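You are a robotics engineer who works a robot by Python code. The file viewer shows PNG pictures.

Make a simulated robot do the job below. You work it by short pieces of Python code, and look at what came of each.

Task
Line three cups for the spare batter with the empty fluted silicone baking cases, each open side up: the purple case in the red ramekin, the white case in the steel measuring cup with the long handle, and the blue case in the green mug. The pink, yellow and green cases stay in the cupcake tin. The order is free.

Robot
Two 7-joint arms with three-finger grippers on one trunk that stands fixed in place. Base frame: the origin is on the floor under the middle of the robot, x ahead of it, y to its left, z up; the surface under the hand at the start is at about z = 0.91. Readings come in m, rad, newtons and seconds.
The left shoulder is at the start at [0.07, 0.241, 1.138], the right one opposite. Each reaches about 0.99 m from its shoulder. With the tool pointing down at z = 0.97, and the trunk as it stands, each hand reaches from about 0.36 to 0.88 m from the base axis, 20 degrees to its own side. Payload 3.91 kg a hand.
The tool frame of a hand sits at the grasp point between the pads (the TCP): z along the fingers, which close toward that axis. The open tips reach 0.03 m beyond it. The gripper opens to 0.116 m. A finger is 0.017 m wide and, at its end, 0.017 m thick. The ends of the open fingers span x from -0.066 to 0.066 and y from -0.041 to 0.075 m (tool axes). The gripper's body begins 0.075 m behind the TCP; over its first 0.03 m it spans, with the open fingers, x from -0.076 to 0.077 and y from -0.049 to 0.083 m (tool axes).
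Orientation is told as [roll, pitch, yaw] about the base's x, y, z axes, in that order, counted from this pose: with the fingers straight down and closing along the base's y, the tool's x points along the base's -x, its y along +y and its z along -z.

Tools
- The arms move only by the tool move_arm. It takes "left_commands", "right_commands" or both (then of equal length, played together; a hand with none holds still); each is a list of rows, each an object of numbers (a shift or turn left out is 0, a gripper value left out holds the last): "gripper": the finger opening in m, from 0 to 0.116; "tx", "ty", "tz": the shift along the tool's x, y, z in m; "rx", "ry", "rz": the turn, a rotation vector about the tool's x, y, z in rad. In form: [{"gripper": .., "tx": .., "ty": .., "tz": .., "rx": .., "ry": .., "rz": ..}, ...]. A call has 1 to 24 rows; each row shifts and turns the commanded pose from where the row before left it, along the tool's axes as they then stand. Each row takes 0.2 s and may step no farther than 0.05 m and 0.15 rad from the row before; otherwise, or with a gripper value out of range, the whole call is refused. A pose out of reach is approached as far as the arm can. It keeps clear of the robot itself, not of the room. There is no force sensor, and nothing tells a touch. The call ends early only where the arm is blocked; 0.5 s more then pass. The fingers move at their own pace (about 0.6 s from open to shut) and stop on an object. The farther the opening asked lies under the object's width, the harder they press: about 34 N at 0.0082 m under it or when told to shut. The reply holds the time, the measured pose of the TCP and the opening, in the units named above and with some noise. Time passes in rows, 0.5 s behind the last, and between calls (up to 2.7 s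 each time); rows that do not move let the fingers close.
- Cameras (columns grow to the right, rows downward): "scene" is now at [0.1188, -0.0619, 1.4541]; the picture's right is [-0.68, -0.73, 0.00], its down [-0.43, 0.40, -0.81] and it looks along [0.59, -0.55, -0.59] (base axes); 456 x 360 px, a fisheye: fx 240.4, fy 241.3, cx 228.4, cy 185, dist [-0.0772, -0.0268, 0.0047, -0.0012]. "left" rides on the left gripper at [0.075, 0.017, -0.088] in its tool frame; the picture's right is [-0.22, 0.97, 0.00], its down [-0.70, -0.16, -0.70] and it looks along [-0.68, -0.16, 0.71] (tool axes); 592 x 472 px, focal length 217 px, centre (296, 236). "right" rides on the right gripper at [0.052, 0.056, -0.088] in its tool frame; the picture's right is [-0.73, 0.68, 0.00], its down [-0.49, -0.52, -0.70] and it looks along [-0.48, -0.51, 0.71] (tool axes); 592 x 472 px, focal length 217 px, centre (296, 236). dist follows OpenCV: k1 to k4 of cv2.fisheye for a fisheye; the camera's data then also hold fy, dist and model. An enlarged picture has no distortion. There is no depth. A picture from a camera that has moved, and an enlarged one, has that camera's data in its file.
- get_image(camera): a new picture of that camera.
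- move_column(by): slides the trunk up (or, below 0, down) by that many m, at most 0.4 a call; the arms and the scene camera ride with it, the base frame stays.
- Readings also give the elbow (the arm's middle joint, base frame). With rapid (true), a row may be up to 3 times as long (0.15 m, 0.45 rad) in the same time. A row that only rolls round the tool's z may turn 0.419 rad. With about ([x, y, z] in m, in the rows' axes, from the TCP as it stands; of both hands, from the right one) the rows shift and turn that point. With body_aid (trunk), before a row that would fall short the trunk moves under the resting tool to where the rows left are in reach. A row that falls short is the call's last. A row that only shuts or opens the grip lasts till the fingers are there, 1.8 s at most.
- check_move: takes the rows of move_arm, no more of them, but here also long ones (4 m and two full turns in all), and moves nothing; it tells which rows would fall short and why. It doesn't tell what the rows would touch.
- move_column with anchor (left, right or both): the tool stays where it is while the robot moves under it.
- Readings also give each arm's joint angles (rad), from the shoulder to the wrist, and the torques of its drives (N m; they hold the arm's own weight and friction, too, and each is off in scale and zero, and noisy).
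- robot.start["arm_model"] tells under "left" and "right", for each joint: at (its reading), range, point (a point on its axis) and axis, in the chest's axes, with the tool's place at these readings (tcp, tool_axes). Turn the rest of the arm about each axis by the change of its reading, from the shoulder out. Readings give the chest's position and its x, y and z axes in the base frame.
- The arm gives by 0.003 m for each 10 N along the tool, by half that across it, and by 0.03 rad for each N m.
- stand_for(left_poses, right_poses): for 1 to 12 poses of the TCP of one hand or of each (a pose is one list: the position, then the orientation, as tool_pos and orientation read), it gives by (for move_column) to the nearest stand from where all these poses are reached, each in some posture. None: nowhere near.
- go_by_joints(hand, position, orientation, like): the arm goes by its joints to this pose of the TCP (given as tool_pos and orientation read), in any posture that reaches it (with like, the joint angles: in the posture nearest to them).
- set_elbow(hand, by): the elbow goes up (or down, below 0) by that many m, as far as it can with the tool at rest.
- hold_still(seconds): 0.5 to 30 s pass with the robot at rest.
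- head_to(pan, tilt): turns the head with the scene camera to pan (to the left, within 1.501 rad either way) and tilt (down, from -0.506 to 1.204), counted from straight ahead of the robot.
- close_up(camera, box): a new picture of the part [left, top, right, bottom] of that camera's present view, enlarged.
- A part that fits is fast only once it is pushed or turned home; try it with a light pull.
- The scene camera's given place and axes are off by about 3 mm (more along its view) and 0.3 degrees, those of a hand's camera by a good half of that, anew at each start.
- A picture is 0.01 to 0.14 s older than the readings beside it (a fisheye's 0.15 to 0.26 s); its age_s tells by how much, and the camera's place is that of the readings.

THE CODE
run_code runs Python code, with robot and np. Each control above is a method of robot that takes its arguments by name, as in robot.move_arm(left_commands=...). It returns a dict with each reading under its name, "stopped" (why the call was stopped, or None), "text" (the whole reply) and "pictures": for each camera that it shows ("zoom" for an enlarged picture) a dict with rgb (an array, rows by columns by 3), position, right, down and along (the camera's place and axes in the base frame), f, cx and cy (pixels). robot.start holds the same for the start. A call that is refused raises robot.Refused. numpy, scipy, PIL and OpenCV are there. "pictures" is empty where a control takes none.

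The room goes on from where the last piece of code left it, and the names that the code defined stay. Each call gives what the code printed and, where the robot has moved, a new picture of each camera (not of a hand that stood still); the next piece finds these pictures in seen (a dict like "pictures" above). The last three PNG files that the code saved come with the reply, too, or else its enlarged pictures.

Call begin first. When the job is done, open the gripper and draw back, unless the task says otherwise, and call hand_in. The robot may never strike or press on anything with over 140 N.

Request:
begin()

```text
The code runs in /workdir/runs/start0.
time_s: 0.0
left_tool_pos: [0.6003, -0.005, 1.2248]
left_orientation: [0.003, -0.001, 0.0]
left_width: 0.1159
left_joint angles: [2.698, -0.105, 0.51, 1.23, 0.421, -1.773, 1.066]
left_joint torques: [28.71, 6.54, 0.3, -7.01, 0.09, 0.03, 0.21]
left_elbow: [0.2528, 0.1876, 1.4551]
right_tool_pos: [0.4044, -0.5859, 1.2698]
right_orientation: [0.003, -0.001, 0.0]
right_width: 0.1158
right_joint angles: [2.967, 0.035, -0.895, 1.518, 0.675, -1.792, -0.342]
right_joint torques: [12.65, -10.83, -0.54, -11.59, -0.09, -0.14, 0.05]
right_elbow: [0.1518, -0.2761, 1.4985]
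trunk travel left (down, up): [-0.675, 0.165]
chest position: [0.0042, -0.0014, 1.1371]
chest axes: [[1.0, 0.0, -0.0032], [0.0, 1.0, 0.0016], [0.0032, -0.0016, 1.0]]
head pan, tilt: [-0.749, 0.623]
at 0 s; pictures: scene, right, left
```

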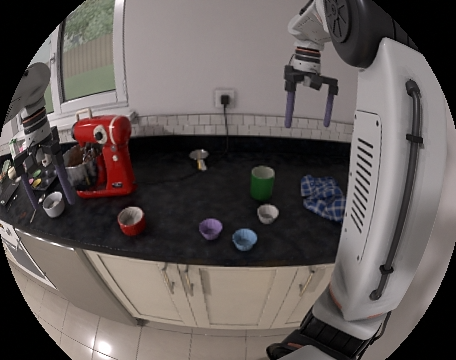

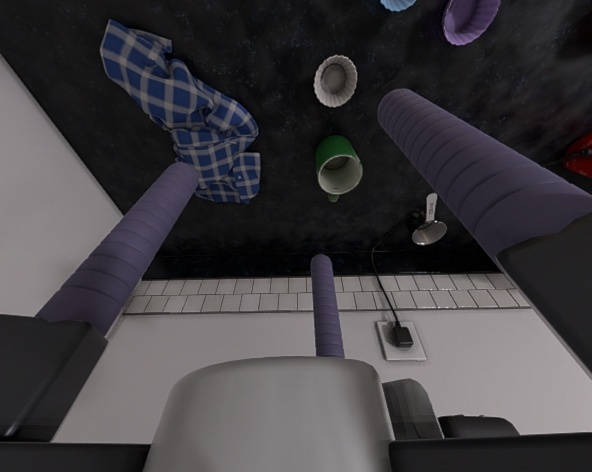

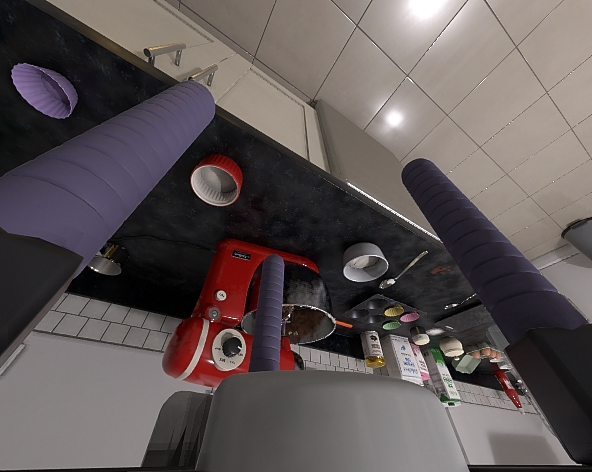

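```python
import json
print(robot.start.keys())
for k,v in robot.start['pictures'].items():
    print(k,{a:b for a,b in v.items() if a!='rgb'})
print(robot.start['arm_model'])
r=robot.close_up(camera='scene',box=[170,130,300,260])
print({a:b for a,b in r['pictures']['zoom'].items() if a!='rgb'}, r['pictures']['zoom']['rgb'].shape)
print(r['text'])
r=robot.close_up(camera='scene',box=[90,130,220,260])
r=robot.close_up(camera='right',box=[290,0,520,250])
```

```text
dict_keys(['stopped', 'text', 'time_s', 'left_tool_pos', 'left_orientation', 'left_width', 'left_joint angles', 'left_joint torques', 'left_elbow', 'right_tool_pos', 'right_orientation', 'right_width', 'right_joint angles', 'right_joint torques', 'right_elbow', 'trunk travel left (down, up)', 'chest position', 'chest axes', 'head pan, tilt', 'pictures', 'arm_model'])
scene {'position': array([ 0.1188, -0.0619,  1.4541]), 'right': array([-0.6802, -0.7331,  0.0011]), 'down': array([-0.4308,  0.3985, -0.8097]), 'along': array([ 0.5931, -0.5512, -0.5868]), 'f': 240.4, 'cx': 228.4, 'cy': 185.0, 'fy': 241.3, 'dist': array([-0.0772, -0.0268,  0.0047, -0.0012]), 'model': 'fisheye', 'age_s': 0.211}
right {'position': array([ 0.3522, -0.5292,  1.3585]), 'right': array([ 7.327e-01,  6.806e-01, -7.000e-04]), 'down': array([ 0.4875, -0.5242,  0.6982]), 'along': array([ 0.4749, -0.5118, -0.7159]), 'f': 216.9, 'cx': 296.0, 'cy': 236.0, 'age_s': 0.044}
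left {'position': array([0.5252, 0.012 , 1.3129]), 'right': array([2.261e-01, 9.741e-01, 5.000e-04]), 'down': array([ 0.6961, -0.1619,  0.6995]), 'along': array([ 0.6814, -0.1578, -0.7146]), 'f': 216.9, 'cx': 296.0, 'cy': 236.0, 'age_s': 0.036}
{'left': {'at': [2.69758, -0.10402, 0.50911, 1.23011, 0.42132, -1.77395, 1.06709], 'range': [[-1.15192, 2.96706], [-0.40143, 2.56563], [-2.56563, 2.56563], [0.03491, 2.51327], [-2.86234, 2.86234], [-2.86234, 2.86234], [-3.00197, 3.00197]], 'point': [[0.0663, 0.1669, 0.0003], [0.0663, 0.2428, 0.0002], [0.1134, 0.2314, 0.1001], [0.2484, 0.1891, 0.3196], [0.361, 0.1299, 0.3402], [0.5906, -0.0005, 0.3155], [0.5909, -0.0006, 0.2605]], 'axis': [[0.0, -1.0, 0.0016], [-0.9044, 0.0007, 0.4266], [-0.4243, 0.1024, -0.8997], [0.4795, 0.8683, -0.1273], [-0.8658, 0.4917, 0.0929], [-0.7612, -0.4169, 0.4967], [-0.0057, 0.0021, 1.0]], 'slides': [False, False, False, False, False, False, False], 'tcp': [0.5918, -0.001, 0.0905], 'tool_axes': [[-1.0, -0.0001, -0.0057], [-0.0001, 1.0, -0.0021], [0.0057, -0.0021, -1.0]]}, 'right': {'at': [2.96689, 0.03456, -0.89553, 1.51809, 0.67562, -1.79245, -0.34174], 'range': [[-1.15192, 2.96706], [-0.40143, 2.56563], [-2.56563, 2.56563], [0.03491, 2.51327], [-2.86234, 2.86234], [-2.86234, 2.86234], [-3.00197, 3.00197]], 'point': [[0.0663, -0.1633, 0.0008], [0.0663, -0.2392, 0.001], [0.0852, -0.2429, 0.1103], [0.1493, -0.2768, 0.3612], [0.2311, -0.374, 0.3834], [0.3953, -0.581, 0.3622], [0.3957, -0.5811, 0.3072]], 'axis': [[0.0, -1.0, 0.0016], [0.9853, -0.0003, -0.1706], [0.1705, -0.033, 0.9848], [0.7728, 0.6246, -0.1129], [0.6195, -0.7809, -0.08], [-0.2871, -0.817, -0.5], [0.0058, -0.0022, -1.0]], 'slides': [False, False, False, False, False, False, False], 'tcp': [0.3966, -0.5815, 0.1372], 'tool_axes': [[-1.0, -0.0001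, -0.0058], [-0.0001, 1.0, -0.0022], [0.0058, -0.0022, -1.0]]}}
{'position': array([ 0.1188, -0.0619,  1.4541]), 'right': array([-0.6802, -0.7331,  0.0011]), 'down': array([-0.4308,  0.3985, -0.8097]), 'along': array([ 0.5931, -0.5512, -0.5868]), 'f': 781.4, 'cx': 203.0, 'cy': 190.5, 'age_s': 0.211} (456, 456, 3)
3.25 times; it has an f, cx and cy of its own
at 0 s; pictures: 002_zoom.png, 003_zoom.png, 004_zoom.png
```

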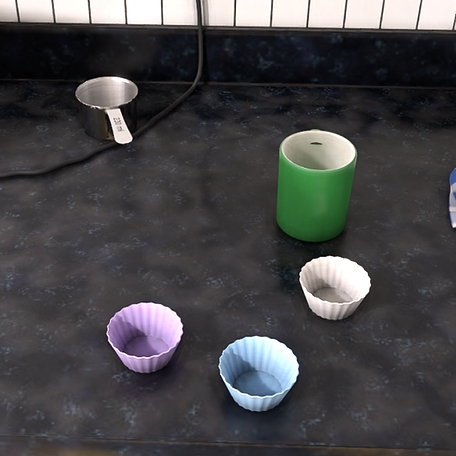

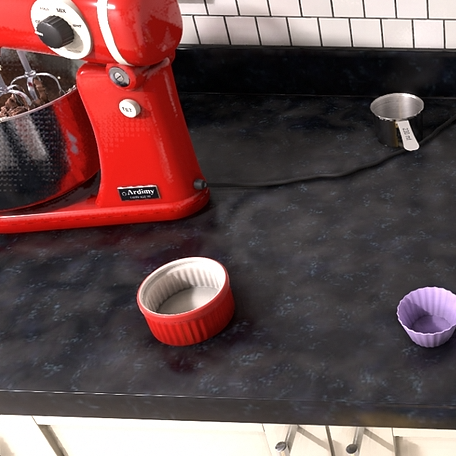

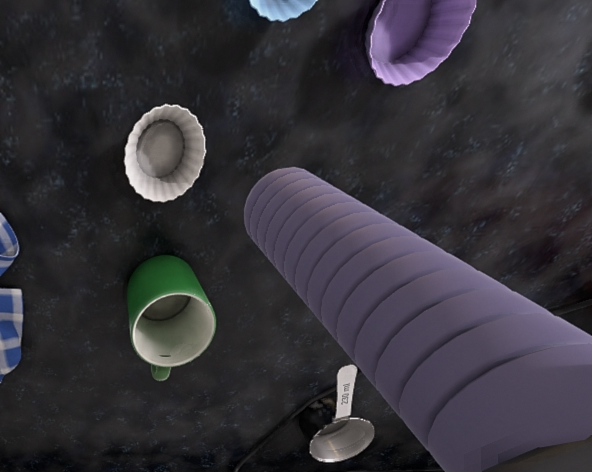

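```python
import cv2
from PIL import Image
from scipy.spatial.transform import Rotation as Rot
from scipy.optimize import least_squares
np.set_printoptions(precision=4,suppress=True)
R0=np.diag([-1.,1.,-1.])
def rpy2R(o): return Rot.from_euler('xyz',o).as_matrix()@R0
def R2rpy(R): return Rot.from_matrix(R@R0.T).as_euler('xyz')
def camR(p):
    M=np.array([p['right'],p['down'],p['along']],float)
    u,s,vt=np.linalg.svd(M); return u@vt
def ray(p,u,v):
    x=(u-p['cx'])/p['f']; y=(v-p['cy'])/p.get('fy',p['f'])
    if p.get('model')=='fisheye':
        td=np.hypot(x,y); k=p['dist']; t=td
        for i in range(30):
            t=td/(1+k[0]*t**2+k[1]*t**4+k[2]*t**6+k[3]*t**8)
        d=np.array([x/td*np.sin(t),y/td*np.sin(t),np.cos(t)])
    else: d=np.array([x,y,1.])
    d=camR(p).T@d
    return d/np.linalg.norm(d)
def proj(p,P):
    P=np.atleast_2d(P); q=(P-p['position'])@camR(p).T
    if p.get('model')=='fisheye':
        r=np.hypot(q[:,0],q[:,1]); t=np.arctan2(r,q[:,2]); k=p['dist']
        td=t*(1+k[0]*t**2+k[1]*t**4+k[2]*t**6+k[3]*t**8)
        x=q[:,0]/r*td; y=q[:,1]/r*td
    else: x=q[:,0]/q[:,2]; y=q[:,1]/q[:,2]
    return np.c_[p['cx']+p['f']*x,p['cy']+p.get('fy',p['f'])*y]
def onz(p,u,v,z):
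    d=ray(p,u,v); return p['position']+d*(z-p['position'][2])/d[2]
def tri(*obs):
    A=np.zeros((3,3));b=np.zeros(3)
    for p,u,v in obs:
        d=ray(p,u,v);M=np.eye(3)-np.outer(d,d);A+=M;b+=M@p['position']
    X=np.linalg.solve(A,b)
    return X,[np.linalg.norm(np.cross(X-p['position'],ray(p,u,v))) for p,u,v in obs]
def zoom(cam,box): return robot.close_up(camera=cam,box=[int(b) for b in box])['pictures']['zoom']
def zoom_at(cam,P,half,pic=None):
    p=pic or robot.get_image(camera=cam)['pictures'][cam]
    u,v=proj(p,P)[0]; H,W=p['rgb'].shape[:2]
    u=np.clip(u,half,W-half); v=np.clip(v,half,H-half)
    return zoom(cam,[u-half,v-half,u+half,v+half])
def save(p,name,s=1):
    im=Image.fromarray(p['rgb'] if isinstance(p,dict) else p)
    if s!=1: im=im.resize((int(im.width*s),int(im.height*s)),Image.LANCZOS)
    im.save(name)
S=robot.start['pictures']
for n,(a,b) in dict(white=((268,211),(335,80)),mug=((263,173),(340,174)),steel=((199,154),(429,233)),purple=((210,226),(474,14))).items():
    print(n,tri((S['scene'],*a),(S['right'],*b)))
print('ram',tri((S['scene'],130,215),(S['left'],215,184)))
print('purple',tri((S['scene'],210,226),(S['left'],42,91)))
print('blue',onz(S['scene'],245,236,0.945))
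zs1=zoom('scene',[232,155,302,225]); zs2=zoom('scene',[192,200,262,270]); zl=zoom('left',[330,230,560,420])
```

```text
white (array([ 0.4396, -0.5327,  0.9501]), [np.float64(0.0016771986369795067), np.float64(0.0016771986369793945)])
mug (array([ 0.5382, -0.6144,  1.0089]), [np.float64(0.0010672453170412252), np.float64(0.0010672453170411874)])
steel (array([ 0.8512, -0.5758,  0.9686]), [np.float64(0.003946907879114459), np.float64(0.0039469078791144465)])
purple (array([ 0.5194, -0.3604,  0.9446]), [np.float64(0.0002717745665879178), np.float64(0.0002717745665879955)])
ram (array([ 0.6926, -0.1773,  0.9737]), [np.float64(0.00351621241918823), np.float64(0.0035162124191882955)])
purple (array([ 0.5111, -0.353 ,  0.9531]), [np.float64(0.0022283418640674296), np.float64(0.002228341864067424)])
blue [ 0.4211 -0.4075  0.945 ]
at 0 s; pictures: 005_zoom.png, 006_zoom.png, 007_zoom.png
```

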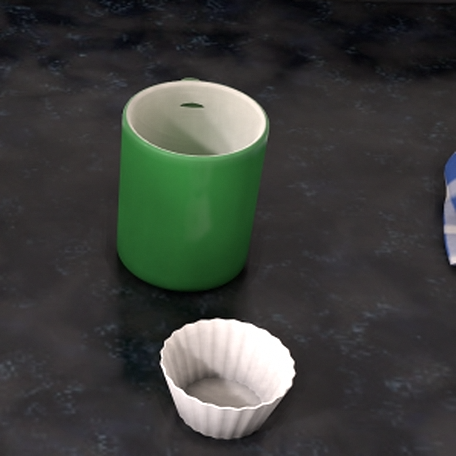

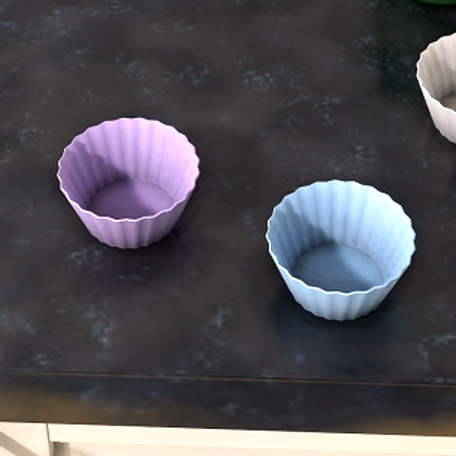

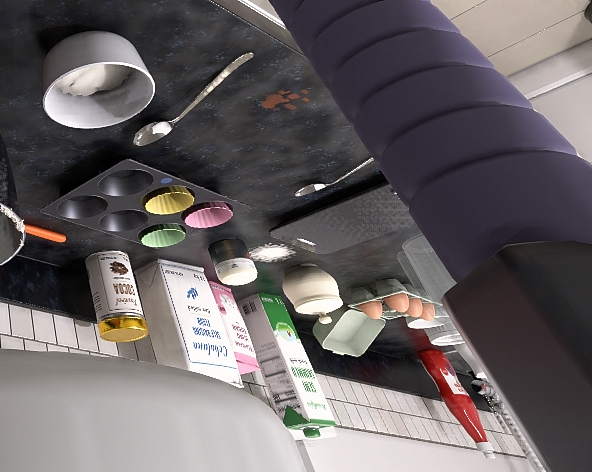

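```python
def circ(p,pts,z):
    Q=np.array([onz(p,u,v,z)[:2] for u,v in pts])
    r=least_squares(lambda x:np.linalg.norm(Q-x[:2],axis=1)-x[2],[*Q.mean(0),0.03])
    return r.x,np.abs(r.fun).max()
print('purple',circ(zs2,[(58,172),(200,167),(130,117),(130,219)],0.945))
print('blue',circ(zs2,[(266,236),(416,238),(335,180),(340,293)],0.945))
print('white',circ(zs1,[(160,358),(296,372),(218,318),(230,408)],0.945))
print('mug',circ(zs1,[(122,112),(270,125),(192,80),(197,156)],1.008))
zr1=zoom('right',[290,40,390,120]); zr2=zoom('right',[285,125,395,213]); zr3=zoom('right',[380,180,480,260])
def pose(P,R): return list(map(float,P))+list(map(float,R2rpy(R)))
def tiltR(az,tilt,yaw=0):
    # tool z leans so that the tips point toward azimuth az
    ax=np.array([np.sin(az),-np.cos(az),0.])
    return Rot.from_rotvec(ax*tilt).as_matrix()@Rot.from_euler('z',yaw).as_matrix()@R0
az=np.arctan2(-0.575+0.241,0.85-0.07)
for t in [0,10,15,20,25,30,35]:
    R=tiltR(az,np.radians(t))
    print(t,R[:,2],robot.stand_for(right_poses=[pose([0.85,-0.575,0.98],R)])['text'])
```

```text
purple (array([ 0.5145, -0.3594,  0.0338]), np.float64(0.0002407709843215075))
blue (array([ 0.416 , -0.4031,  0.0339]), np.float64(0.00031284182609885025))
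white (array([ 0.4414, -0.5349,  0.034 ]), np.float64(0.0002535720268313918))
mug (array([ 0.5416, -0.6195,  0.0397]), np.float64(0.0010130998812579173))
0 [ 0.  0. -1.] by: None
10 [ 0.1596 -0.0684 -0.9848] by: None
15 [ 0.2379 -0.1019 -0.9659] by: None
20 [ 0.3144 -0.1346 -0.9397] by: None
25 [ 0.3885 -0.1664 -0.9063] by: None
30 [ 0.4596 -0.1968 -0.866 ] by: None
35 [ 0.5273 -0.2258 -0.8192] by: 0.0
at 0 s; pictures: scene, 008_zoom.png, 009_zoom.png, 010_zoom.png
```

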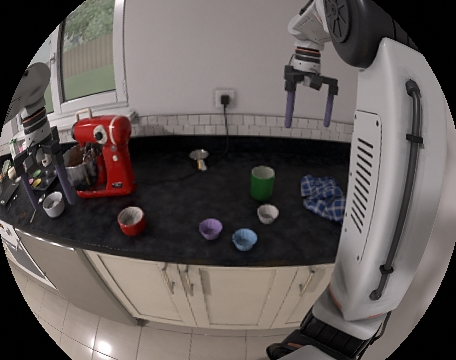

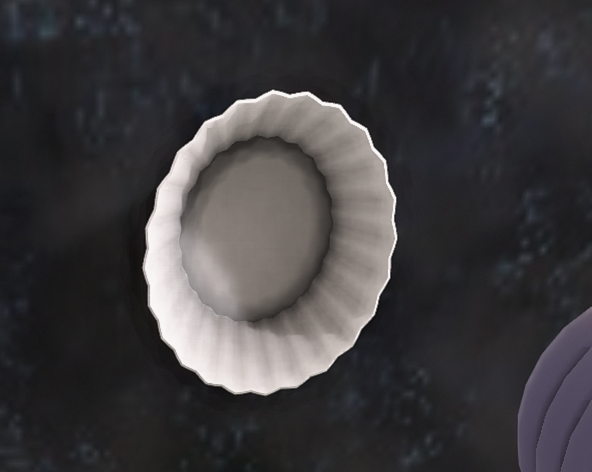

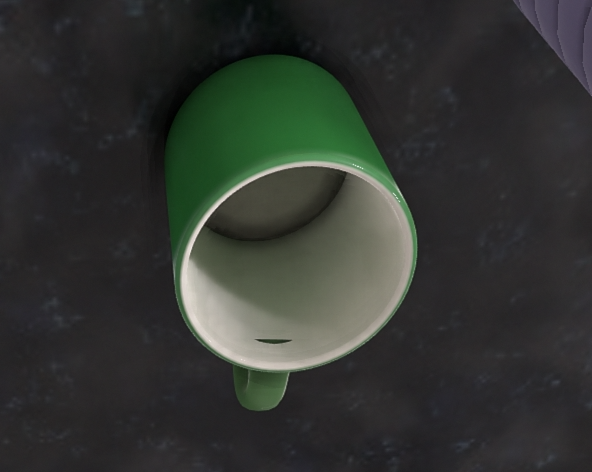

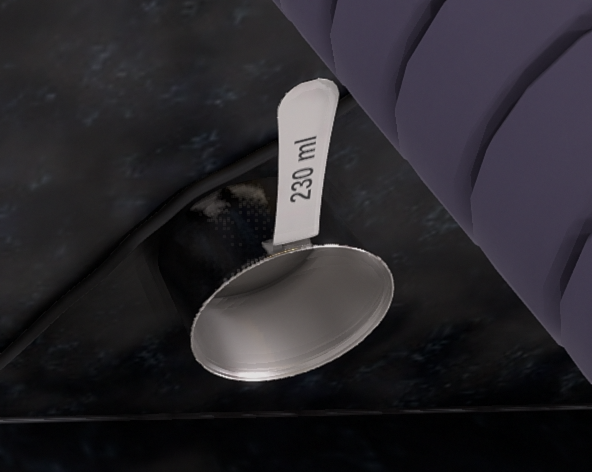

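```python
ST={'last':robot.start,'cmd':{}}
def meas(hand='right',r=None):
    r=r or ST['last']; return np.array(r[hand+'_tool_pos'],float),rpy2R(r[hand+'_orientation'])
for h in ('left','right'): ST['cmd'][h]=meas(h)
def rows_to(P0,Ra,P1,Rb,step=0.03,astep=0.1,n=None,grip=None):
    P0=np.array(P0,float);P1=np.array(P1,float)
    rv=Rot.from_matrix(Ra.T@Rb).as_rotvec()
    n=n or max(1,int(np.ceil(max(np.linalg.norm(P1-P0)/step,np.linalg.norm(rv)/astep))))
    rows=[];R=Ra.copy()
    for i in range(n):
        t=R.T@(P1-P0)/n
        row=dict(tx=t[0],ty=t[1],tz=t[2],rx=rv[0]/n,ry=rv[1]/n,rz=rv[2]/n)
        if grip is not None: row['gripper']=grip
        rows.append({k:float(v) for k,v in row.items()}); R=R@Rot.from_rotvec(rv/n).as_matrix()
    return rows
def show(r,hand='right'):
    print('t',r['time_s'],'pos',r[hand+'_tool_pos'],'ori',r[hand+'_orientation'],'w',r[hand+'_width'],'q',r[hand+'_joint angles'],'stop',r['stopped'])
def go(P,R=None,hand='right',step=0.03,astep=0.1,grip=None,quiet=False):
    P0,Ra=meas(hand)
    if R is None: R=ST['cmd'][hand][1]
    rows=rows_to(P0,Ra,P,R,step,astep,grip=grip)
    for i in range(0,len(rows),24):
        r=robot.move_arm(**{hand+'_commands':rows[i:i+24]}); ST['last']=r
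        if r['stopped']: print(r['text']); break
    ST['cmd'][hand]=(np.array(P,float),R)
    if not quiet: show(r,hand)
    return r
def grip(w,hand='right',n=1):
    r=robot.move_arm(**{hand+'_commands':[{'gripper':float(w)}]*n}); ST['last']=r; show(r,hand); return r
def chk(P,R,hand='right',frm=None):
    P0,Ra=frm or meas(hand)
    return robot.check_move(**{hand+'_commands':rows_to(P0,Ra,P,R,n=12)})['text']
r=grip(0.0)
print(r['text'])
zg=zoom('scene',[270,50,360,140])
```

```text
t 5.9 pos [0.4034, -0.5853, 1.2716] ori [0.003, -0.001, 0.0] w 0.0086 q [2.971, 0.033, -0.895, 1.522, 0.675, -1.796, -0.34] stop None
time_s: 5.9
left_tool_pos: [0.6002, -0.0049, 1.225]
left_orientation: [0.003, 0.0, 0.0]
left_width: 0.1159
left_joint angles: [2.698, -0.105, 0.51, 1.229, 0.422, -1.777, 1.068]
left_joint torques: [27.48, 6.37, 0.53, -8.03, 0.06, 0.03, 0.33]
left_elbow: [0.2528, 0.1876, 1.4551]
right_tool_pos: [0.4034, -0.5853, 1.2716]
right_orientation: [0.003, -0.001, 0.0]
right_width: 0.0086
right_joint angles: [2.971, 0.033, -0.895, 1.522, 0.675, -1.796, -0.34]
right_joint torques: [12.68, -10.85, -0.41, -11.57, -0.05, -0.18, 0.09]
right_elbow: [0.1531, -0.2781, 1.4971]
right joints allow a turn about the tool's z of: [3.665, -2.618]
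trunk travel left (down, up): [-0.675, 0.165]
chest position: [0.0043, -0.0013, 1.1371]
chest axes: [[1.0, 0.0, -0.0032], [0.0, 1.0, 0.0015], [0.0032, -0.0015, 1.0]]
head pan, tilt: [-0.749, 0.623]
at 7 s; pictures: scene, right, 020_zoom.png
```

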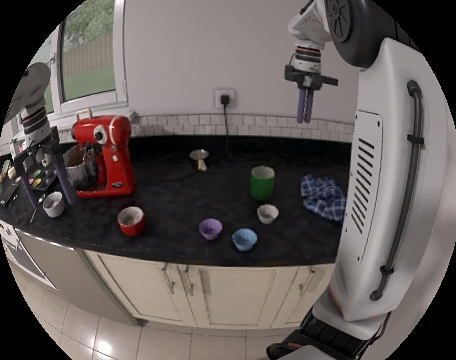

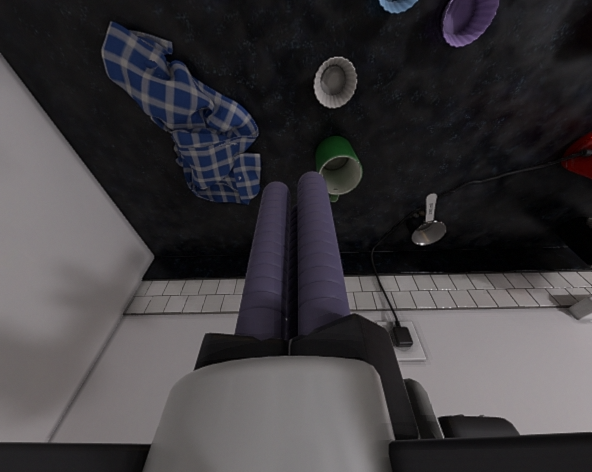

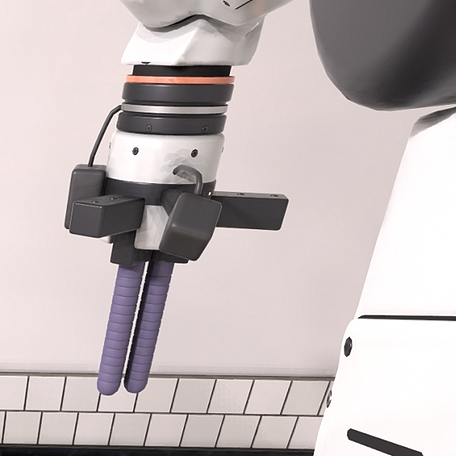

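```python
r=go([0.43,-0.37,1.12],R0)
v1=r['pictures']['right']
z1b=zoom_at('right',[0.416,-0.403,0.935],70,v1)
z1p=zoom_at('right',[0.5145,-0.359,0.935],70,v1)
z1w=zoom_at('right',[0.441,-0.535,0.935],70,v1)
```

```text
t 10.5 pos [0.4231, -0.421, 1.1595] ori [0.001, 0.001, 0.0] w 0.0086 q [2.96, -0.318, -0.726, 2.007, 0.799, -1.457, -0.422] stop None
Traceback (most recent call last):
  File "code5", line 3, in <module>
    v1=r['pictures']['right']
       ~~~~~~~~~~~~~^^^^^^^^^
KeyError: 'right'
at 11 s; pictures: scene, right
```

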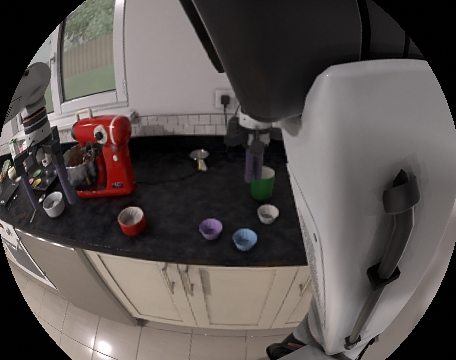

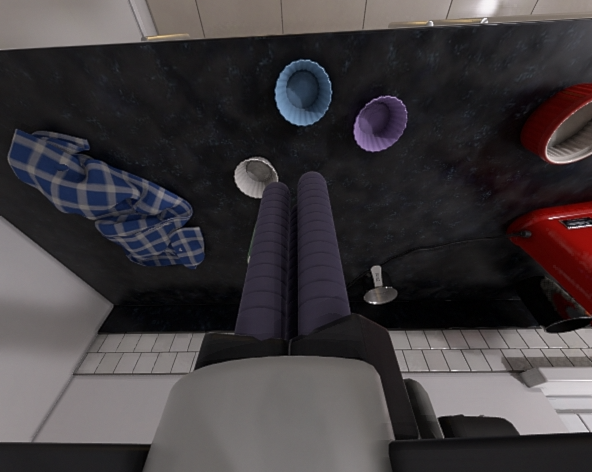

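```python
print(r['text'])
print(chk([0.43,-0.37,1.12],R0))
print(chk([0.416,-0.403,0.95],R0))
print(chk([0.5416,-0.6195,0.95],R0))
```

```text
time_s: 10.5
left_tool_pos: [0.6005, -0.0048, 1.2247]
left_orientation: [0.003, 0.0, 0.0]
left_width: 0.1159
left_joint angles: [2.697, -0.106, 0.51, 1.229, 0.422, -1.777, 1.07]
left_joint torques: [29.41, 6.79, 0.85, -7.19, 0.12, 0.11, 0.25]
left_elbow: [0.2542, 0.1883, 1.4568]
right_tool_pos: [0.4231, -0.421, 1.1595]
right_orientation: [0.001, 0.001, 0.0]
right_width: 0.0086
right_joint angles: [2.96, -0.318, -0.726, 2.007, 0.799, -1.457, -0.422]
right_joint torques: [12.91, -0.5, -3.77, -10.23, -0.16, -0.06, 0.0]
right_elbow: [0.1579, -0.1484, 1.4868]
right hand out of reach, approached as far as the arm can: row 7 (row 7: the arm would meet the robot's body; short by 0.006 m and 0.0 rad)
right joints allow a turn about the tool's z of: [0.0, -2.443]
trunk travel left (down, up): [-0.675, 0.165]
chest position: [0.0044, -0.0011, 1.1381]
chest axes: [[1.0, 0.0, -0.0034], [0.0, 1.0, 0.0009], [0.0034, -0.0009, 1.0]]
head pan, tilt: [-0.749, 0.623]
right hand would fall short: row 2, 3, 4, 5, 6, 7, 8, 9, 10, 11, 12 (row 2: the arm would meet the robot's body; short by 0.006 m and 0.0 rad; another posture of the arm reaches the last pose; with body_aid the robot looks for a place from which the rows are in reach)
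every row is in reach
every row is in reach
at 13 s; pictures: scene
```

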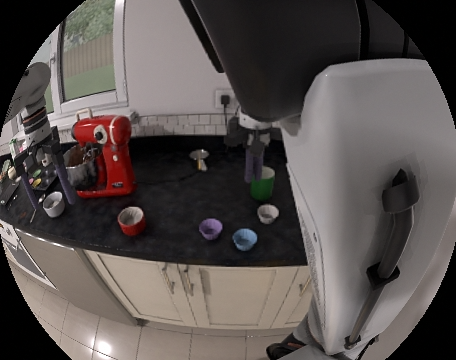

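```python
v1=seen['right']
for n,(u,v) in dict(corner=(113,305),wall1=(0,200),wall2=(60,257),back1=(300,305),edge1=(0,49),edge2=(300,34),edge3=(560,20)).items():
    print(n,onz(v1,u,v,0.91))
z1b=zoom_at('right',[0.416,-0.403,0.935],50,v1)
z1p=zoom_at('right',[0.5145,-0.359,0.935],50,v1)
z1s=zoom_at('right',[0.85,-0.575,0.95],50,v1)
```

```text
corner [ 0.3772 -1.2209  0.91  ]
wall1 [ 0.1247 -0.9122  0.91  ]
wall2 [ 0.2266 -1.0418  0.91  ]
back1 [ 0.8078 -0.8197  0.91  ]
edge1 [ 0.1294 -0.6168  0.91  ]
edge2 [ 0.3785 -0.3684  0.91  ]
edge3 [ 0.579  -0.1673  0.91  ]
at 16 s; pictures: 028_zoom.png, 029_zoom.png, 030_zoom.png
```

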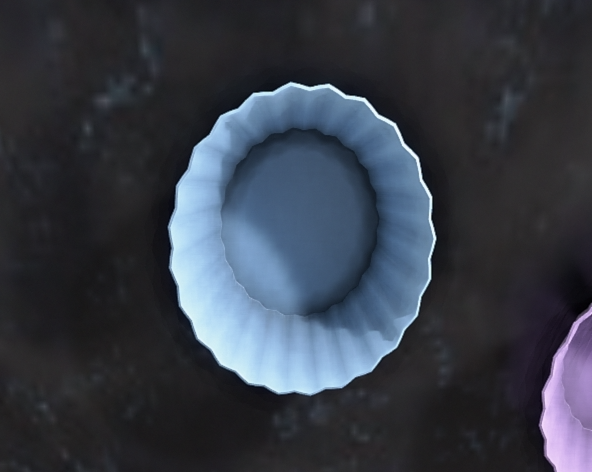

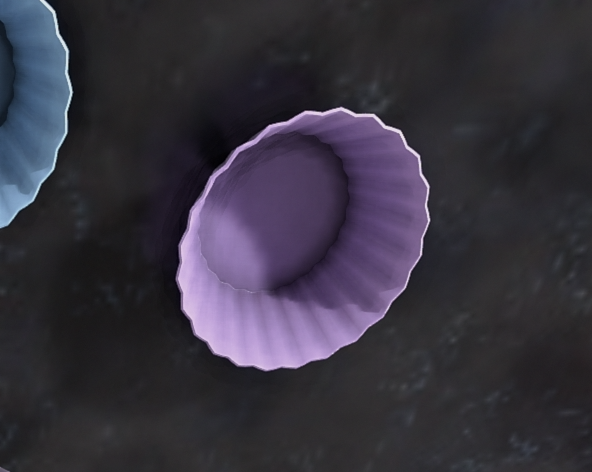

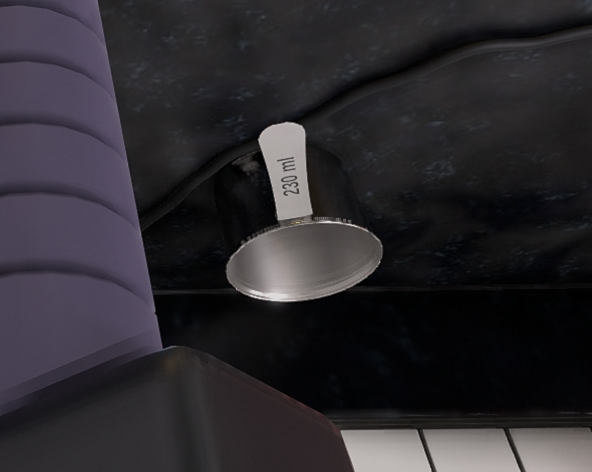

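```python
AM=robot.start['arm_model']
def fk(q,hand='right',r=None):
    r=r or ST['last']; m=AM[hand]
    T=np.eye(4); pts=[]
    for i in range(7):
        a=np.array(m['axis'][i]);a=a/np.linalg.norm(a);p=np.array(m['point'][i])
        pts.append((T@np.r_[p,1])[:3])
        Rm=Rot.from_rotvec(a*(q[i]-m['at'][i])).as_matrix()
        Ti=np.eye(4);Ti[:3,:3]=Rm;Ti[:3,3]=p-Rm@p; T=T@Ti
    P=(T@np.r_[m['tcp'],1])[:3]; R=T[:3,:3]@np.array(m['tool_axes']).T
    C=np.array(r['chest axes']).T; c=np.array(r['chest position'])
    return C@P+c,C@R,np.array([C@p+c for p in pts])
def ik(P,R,q0,elbow=None,hand='right',w=0.05):
    rg=np.array(AM[hand]['range'])
    def f(q):
        p,Rr,pts=fk(q,hand)
        e=[(p-P)*10,Rot.from_matrix(Rr@R.T).as_rotvec()*3,(q-q0)*0.003]
        if elbow is not None: e.append((pts[3]-elbow)*w)
        return np.concatenate(e)
    s=least_squares(f,np.clip(q0,rg[:,0]+.031,rg[:,1]-.031),bounds=(rg[:,0]+.03,rg[:,1]-.03))
    p,Rr,pts=fk(s.x,hand)
    return s.x,np.linalg.norm(p-P),pts[3]
q=np.array(ST['last']['right_joint angles'])
print(fk(q))
for el in ([0.15,-0.35,1.48],[0.15,-0.45,1.42],[0.15,-0.52,1.35]):
    for P in ([0.45,-0.42,1.15],[0.416,-0.403,0.95],[0.5416,-0.6195,0.95],[0.69,-0.177,0.95]):
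        print(P,ik(np.array(P),R0,q,np.array(el)))
```

```text
(array([ 0.4203, -0.4195,  1.1607]), array([[-1.    ,  0.0001,  0.0015],
       [ 0.0001,  1.    , -0.0037],
       [-0.0015, -0.0037, -1.    ]]), array([[ 0.0707, -0.1644,  1.1385],
       [ 0.0707, -0.2403,  1.1387],
       [ 0.0897, -0.2056,  1.2423],
       [ 0.1594, -0.1449,  1.4866],
       [ 0.2535, -0.2321,  1.4737],
       [ 0.4199, -0.4187,  1.3857],
       [ 0.4201, -0.4189,  1.3307]]))
[0.45, -0.42, 1.15] (array([ 2.9371, -0.2376, -0.6531,  1.9462,  0.7399, -1.4124, -0.3502]), np.float64(6.853246929693712e-06), array([ 0.1701, -0.1722,  1.4901]))
[0.416, -0.403, 0.95] (array([ 2.9137,  0.2282, -0.3847,  2.26  , -0.0365, -0.6891, -0.0731]), np.float64(9.978286376963867e-07), array([ 0.1809, -0.3357,  1.4804]))
[0.5416, -0.6195, 0.95] (array([ 2.5336,  0.4728, -0.5037,  1.4781,  0.2239, -1.0704, -0.3474]), np.float64(4.684624409538452e-06), array([ 0.2783, -0.4226,  1.3871]))
[0.69, -0.177, 0.95] (array([ 2.3304,  0.0663,  0.2319,  1.3986,  0.0499, -1.1339,  0.5714]), np.float64(6.54013761793196e-06), array([ 0.3607, -0.2572,  1.3704]))
[0.45, -0.42, 1.15] (array([ 2.9371, -0.2376, -0.653 ,  1.9462,  0.7399, -1.4124, -0.3502]), np.float64(1.0414712067396211e-05), array([ 0.1701, -0.1722,  1.4901]))
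[0.416, -0.403, 0.95] (array([ 2.9371,  0.2859, -0.3649,  2.26  , -0.1459, -0.7078,  0.0328]), np.float64(6.179560558954535e-06), array([ 0.172 , -0.3556,  1.4771]))
[0.5416, -0.6195, 0.95] (array([ 2.6193,  0.6303, -0.3659,  1.478 , -0.0727, -1.1141, -0.1327]), np.float64(2.8689097998477947e-06), array([ 0.2428, -0.4677,  1.3768]))
[0.69, -0.177, 0.95] (array([ 2.2635,  0.2485,  0.4646,  1.3985, -0.2564, -1.2273,  0.8008]), np.float64(6.603181529360307e-06), array([ 0.3681, -0.3171,  1.3477]))
[0.45, -0.42, 1.15] (array([ 2.9371, -0.2376, -0.653 ,  1.9462,  0.7399, -1.4124, -0.3502]), np.float64(1.2711921614930207e-05), array([ 0.1701, -0.1722,  1.4901]))
[0.416, -0.403, 0.95] (array([ 2.9371,  0.2859, -0.3649,  2.26  , -0.1461, -0.7078,  0.033 ]), np.float64(1.3026427675975255e-05), array([ 0.172 , -0.3556,  1.477 ]))
[0.5416, -0.6195, 0.95] (array([ 2.6895,  0.8069, -0.218 ,  1.4778, -0.3389, -1.2215,  0.0831]), np.float64(1.5837779336193762e-06), array([ 0.2089, -0.5123,  1.3507]))
[0.69, -0.177, 0.95] (array([ 2.1669,  0.3898,  0.688 ,  1.3984, -0.4724, -1.359 ,  0.9808]), np.float64(6.766587684618969e-06), array([ 0.3747, -0.3617,  1.3145]))
at 16 s; pictures: none, as the robot has not moved
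```

```python
for n,(u,v) in dict(mixback=(134,191),mixfront=(125,197),mix2=(80,199)).items(): print(n,onz(S['scene'],u,v,0.915))
print(chk([0.68,-0.45,1.08],R0))
r=go([0.68,-0.45,1.08],R0)
print(r['right_elbow'])
v2=robot.get_image(camera='right')['pictures']['right']
z2s=zoom_at('right',[0.85,-0.575,0.95],60,v2)
z2m=zoom_at('right',[0.5416,-0.6195,0.97],80,v2)
```

```text
mixback [ 0.887  -0.2678  0.915 ]
mixfront [ 0.8772 -0.2215  0.915 ]
mix2 [ 1.0144 -0.0419  0.915 ]
every row is in reach
t 21.4 pos [0.6825, -0.451, 1.0767] ori [-0.001, 0.001, -0.001] w 0.0086 q [2.363, -0.021, -0.611, 1.203, 0.895, -1.536, -0.129] stop None
[0.3507, -0.2524, 1.3849]
at 23 s; pictures: scene, right, 034_zoom.png, 035_zoom.png
```

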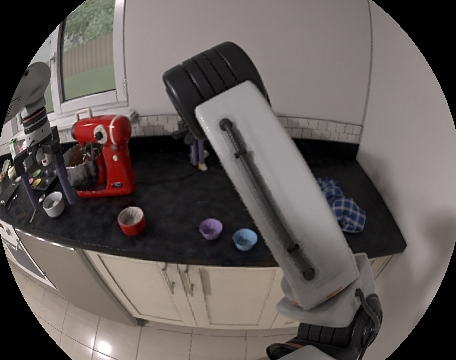

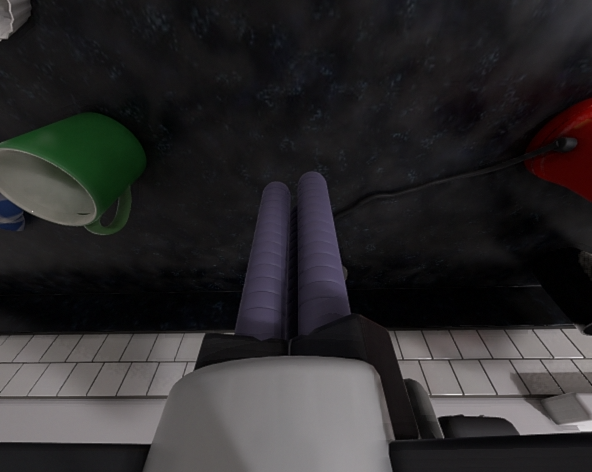

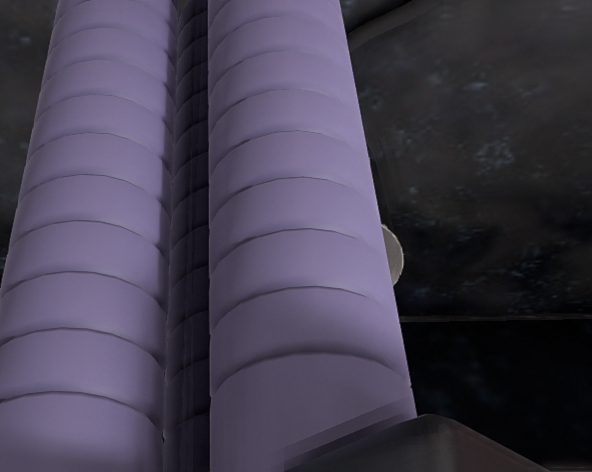

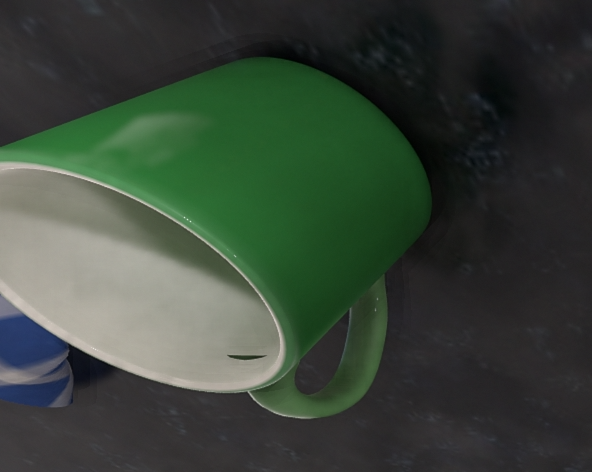

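```python
Rt=tiltR(az,np.radians(28))
print(chk([0.81,-0.555,1.07],Rt))
r=go([0.81,-0.555,1.07],Rt,grip=0.116)
print(r['right_elbow'])
v3=robot.get_image(camera='right')['pictures']['right']
z3s=zoom_at('right',[0.84,-0.57,0.95],80,v3)
```

```text
every row is in reach
t 27.2 pos [0.8108, -0.5543, 1.0713] ori [-0.211, -0.444, 0.049] w 0.1159 q [2.194, 0.105, -0.667, 0.955, 0.878, -1.016, -0.396] stop None
[0.3836, -0.2966, 1.3306]
at 27 s; pictures: scene, right, 040_zoom.png
```

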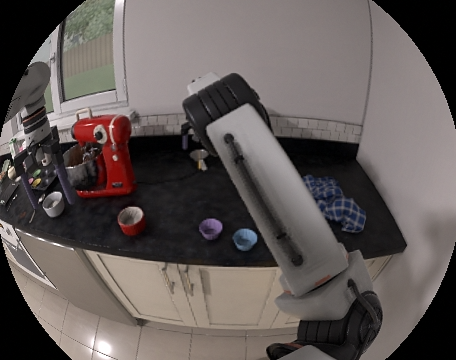

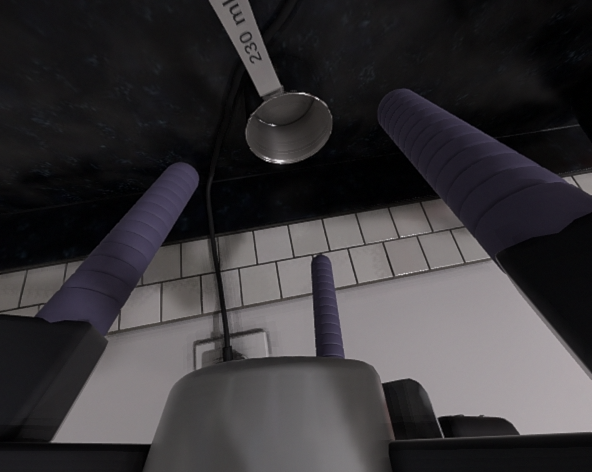

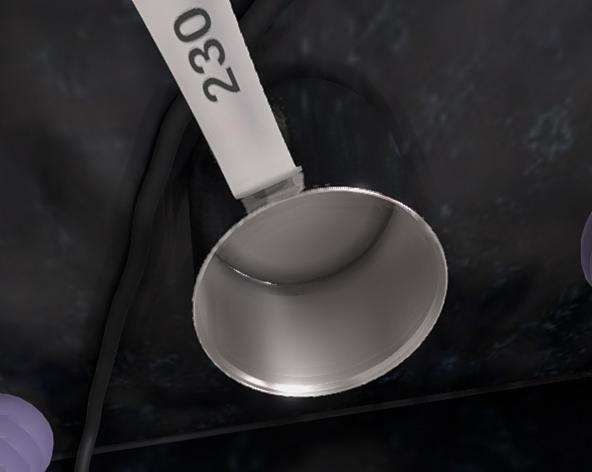

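```python
def mfit(obs,x0):
    def f(x):
        e=[]
        for p,pts in obs:
            Q=np.array([onz(p,u,v,x[2])[:2] for u,v in pts])
            e.append((np.linalg.norm(Q-x[:2],axis=1)-x[3])/np.sqrt(len(pts)))
        return np.concatenate(e)
    s=least_squares(f,x0); return s.x,np.sqrt((s.fun**2).sum()/len(obs))
def cpts(c,n=72):
    a=np.linspace(0,2*np.pi,n,endpoint=False)
    return np.c_[c[0]+c[3]*np.cos(a),c[1]+c[3]*np.sin(a),np.full(n,c[2])]
def overlay(p,cs,extra=None):
    im=np.ascontiguousarray(p['rgb'].copy())
    for c in cs:
        for u,v in proj(p,cpts(c,48)):
            if abs(u)<5000 and abs(v)<5000: cv2.circle(im,(int(round(u)),int(round(v))),1,(255,255,0),-1)
    if extra is not None:
        for u,v in proj(p,extra): cv2.circle(im,(int(round(u)),int(round(v))),2,(255,0,0),-1)
    return im
def mosaic(ims,name,cols=2):
    H=max(i.shape[0] for i in ims);W=max(i.shape[1] for i in ims)
    rows=-(-len(ims)//cols); M=np.zeros((H*rows,W*cols,3),np.uint8)
    for k,i in enumerate(ims): M[k//cols*H:k//cols*H+i.shape[0],k%cols*W:k%cols*W+i.shape[1]]=i
    save(M,name)
steel_obs=[(z3s,[(192,312),(448,270),(338,186),(300,397),(240,383),(215,245),(420,215),(400,362)]),
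 (z1s,[(225,272),(383,250),(330,220),(285,302),(260,232),(345,288)]),
 (zr3,[(191,340),(394,286),(335,245),(245,381),(240,268),(340,352)])]
steel,e=mfit(steel_obs,[0.85,-0.575,0.965,0.038]);print('steel',steel,e)
mug_obs=[(zs1,[(122,112),(270,125),(192,80),(197,156)]),(zr2,[(175,285),(417,248),(320,160),(268,372),(220,195),(380,330)]),(z2m,[(20,162),(130,187),(240,268),(287,350),(235,391),(110,362)])]
mug,e=mfit(mug_obs,[0.54,-0.62,1.0,0.04]);print('mug',mug,e)
blue,e=mfit([(zs2,[(266,236),(416,238),(335,180),(340,293)]),(z1b,[(169,235),(436,238),(295,83),(305,395),(218,117),(398,345)])],[0.416,-0.403,0.945,0.034]);print('blue',blue,e)
purple,e=mfit([(zs2,[(58,172),(200,167),(130,117),(130,219)]),(z1p,[(177,278),(430,220),(342,108),(268,371),(402,130),(212,355)])],[0.516,-0.36,0.945,0.034]);print('purple',purple,e)
white,e=mfit([(zs1,[(160,358),(296,372),(218,318),(230,408)]),(zr1,[(144,265),(397,236),(275,90),(265,395),(342,104),(205,384)])],[0.44,-0.535,0.945,0.034]);print('white',white,e)
mosaic([overlay(z3s,[steel]),overlay(z1s,[steel]),overlay(zr2,[mug]),overlay(z2m,[mug]),overlay(z1b,[blue]),overlay(z1p,[purple])],'m.png',3)
```

```text
steel [ 0.8555 -0.5786  0.961   0.0405] 0.0009246792974092705
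mug [ 0.5418 -0.6176  1.0067  0.0393] 0.0023409551767123696
blue [ 0.4174 -0.4045  0.9428  0.0338] 0.00032171454563940667
purple [ 0.5152 -0.3605  0.9436  0.0338] 0.0005229158006947198
white [ 0.4422 -0.5355  0.9442  0.0339] 0.00036776606246877636
at 27 s; pictures: m.png
```

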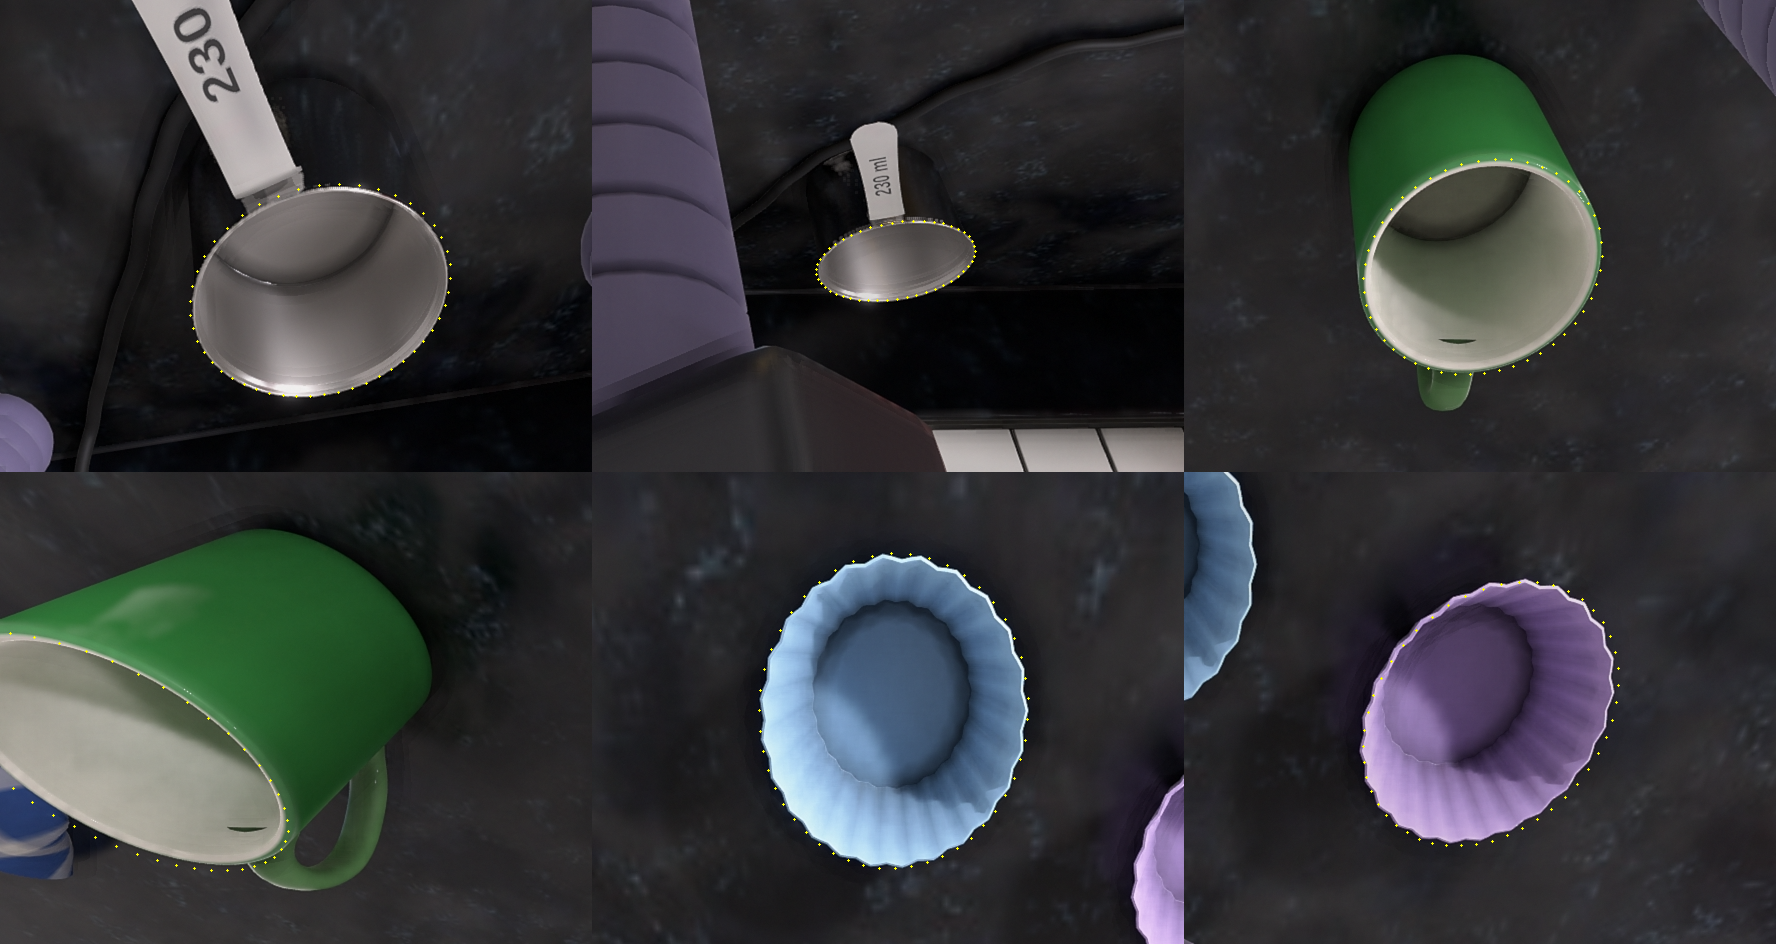

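```python
def yawR(y): return Rot.from_euler('z',y).as_matrix()@R0
print(chk([0.53,0.05,1.15],yawR(-0.6),'left'))
r=go([0.53,0.05,1.15],yawR(-0.6),'left')
print(r['left_elbow'])
r=go([0.68,-0.45,1.08],R0)
print(chk([0.67,-0.22,1.07],R0))
r=go([0.67,-0.22,1.07],R0)
print(r['right_elbow'])
v4=robot.get_image(camera='right')['pictures']['right']
z4r=zoom_at('right',[0.69,-0.18,0.94],100,v4)
v4l=robot.get_image(camera='left')['pictures']['left']
z4l=zoom_at('left',[0.69,-0.18,0.94],50,v4l)
z4s=zoom('scene',[100,190,165,255])
```

```text
every row is in reach
t 29.7 pos [0.5277, 0.0508, 1.1503] ori [-0.004, -0.002, -0.601] w 0.1159 q [2.805, 0.15, 0.607, 1.721, 0.096, -1.459, 0.482] stop None
[0.2191, 0.2773, 1.4766]
t 31.4 pos [0.6776, -0.4511, 1.0818] ori [0.0, -0.005, 0.0] w 0.1159 q [2.386, -0.016, -0.597, 1.223, 0.873, -1.522, -0.133] stop None
every row is in reach
t 33.9 pos [0.6672, -0.2196, 1.0694] ori [0.0, -0.002, 0.0] w 0.1159 q [2.564, -0.201, -0.171, 1.445, 0.67, -1.36, 0.23] stop None
[0.2961, -0.1737, 1.4259]
at 34 s; pictures: scene, right, left, 048_zoom.png, 050_zoom.png, 051_zoom.png
```

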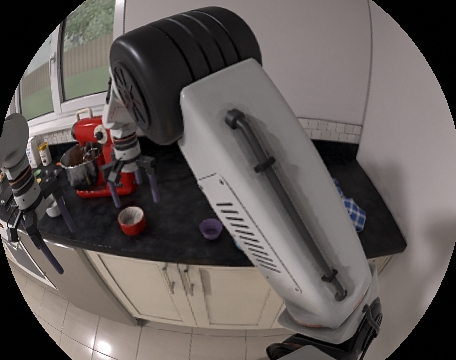

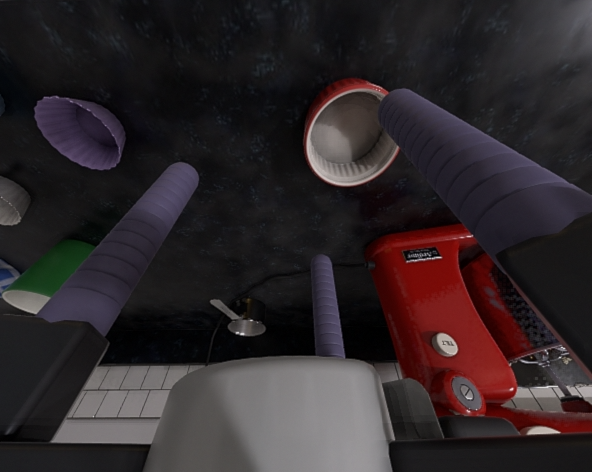

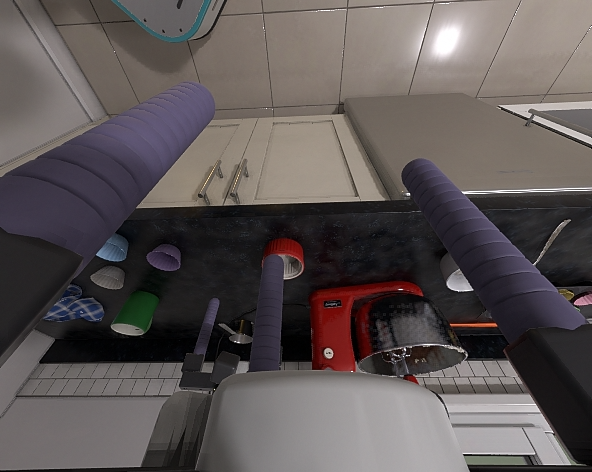

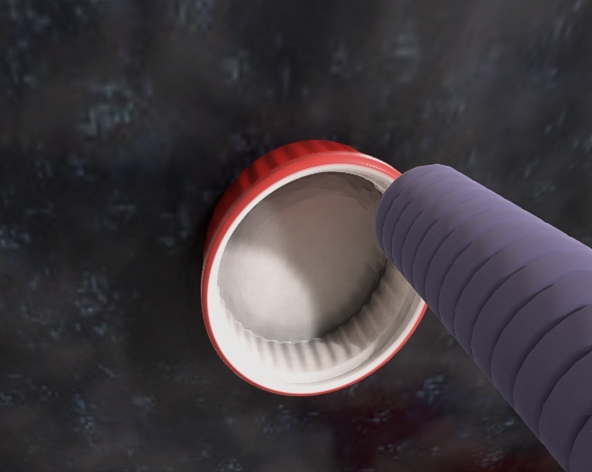

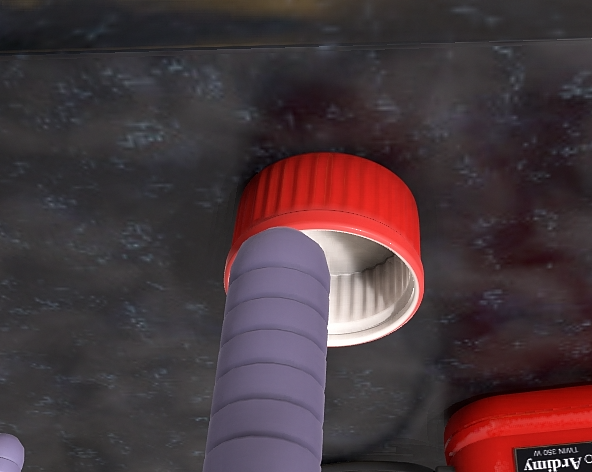

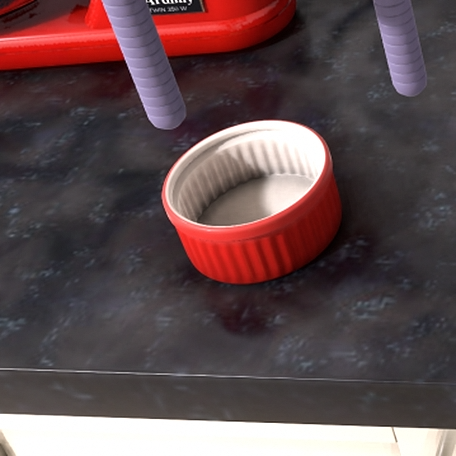

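```python
ram,e=mfit([(z4s,[(166,198),(329,152),(275,121),(225,226),(290,208),(205,140)]),(z4r,[(207,298),(300,391),(340,163),(250,194),(385,355),(225,355)]),(z4l,[(418,292),(345,342),(380,237)])],[0.69,-0.18,0.96,0.045]);print('ram',ram,e)
def floorfit(p,pts,c,z0=0.915,r0=0.022):
    def f(x):
        Q=np.array([onz(p,u,v,x[0])[:2] for u,v in pts]); return np.linalg.norm(Q-c[:2],axis=1)-x[1]
    s=least_squares(f,[z0,r0]); return s.x,np.abs(s.fun).max()
print('ram floor',floorfit(z4r,[(285,341),(240,326),(345,322),(220,290),(378,280)],ram),floorfit(z4s,[(270,174),(225,191),(312,178),(200,215)],ram))
print('blue floor',floorfit(z1b,[(222,215),(378,215),(303,128),(300,315)],blue),floorfit(zs2,[(337,241),(292,272),(385,275)],blue))
print('purple floor',floorfit(z1p,[(348,195),(305,132),(255,292),(200,240),(315,265)],purple))
print('white floor',floorfit(zr1,[(181,235),(333,215),(268,137),(250,322)],white))
print('steel floor',floorfit(z3s,[(218,258),(275,285),(340,272),(392,208)],steel))
print('mug floor',floorfit(zr2,[(207,228),(255,240),(310,222),(344,175)],mug))
def goP(P,R=None,hand='right',tol=0.0008,it=2,**k):
    r=go(P,R,hand,quiet=True,**k)
    for i in range(it):
        if r['stopped']: break
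        Pm,Rm=meas(hand,r)
        if np.linalg.norm(Pm-P)<tol: break
        r=go(P,R,hand,quiet=True)
    show(r,hand); return r
r=goP([purple[0],purple[1],1.00],R0,grip=0.0)
print(r['right_elbow'])
v5=robot.get_image(camera='right')['pictures']['right']
z5=zoom('right',[200,60,400,220])
z5l=zoom_at('left',[purple[0],purple[1],0.95],45)
```

```text
ram [ 0.7068 -0.1836  0.9577  0.0436] 0.0016993361323233633
ram floor (array([0.9103, 0.0418]), np.float64(0.002837395349417189)) (array([0.9219, 0.0382]), np.float64(0.0012446236990486526))
blue floor (array([0.9125, 0.0215]), np.float64(0.0004045490559275028)) (array([0.9133, 0.0219]), np.float64(0.000376748247623411))
purple floor (array([0.9106, 0.0217]), np.float64(0.00035989999052409016))
white floor (array([0.9178, 0.0214]), np.float64(0.00025410993470458346))
steel floor (array([0.9141, 0.0341]), np.float64(0.00044742690597249224))
mug floor (array([0.9185, 0.0334]), np.float64(0.0009046305759883716))
t 38.4 pos [0.5153, -0.3594, 0.9999] ori [0.001, 0.006, -0.001] w 0.0085 q [2.772, -0.047, -0.328, 1.995, 0.469, -0.956, -0.187] stop None
[0.234, -0.2324, 1.4709]
at 40 s; pictures: scene, right, 057_zoom.png, 059_zoom.png
```

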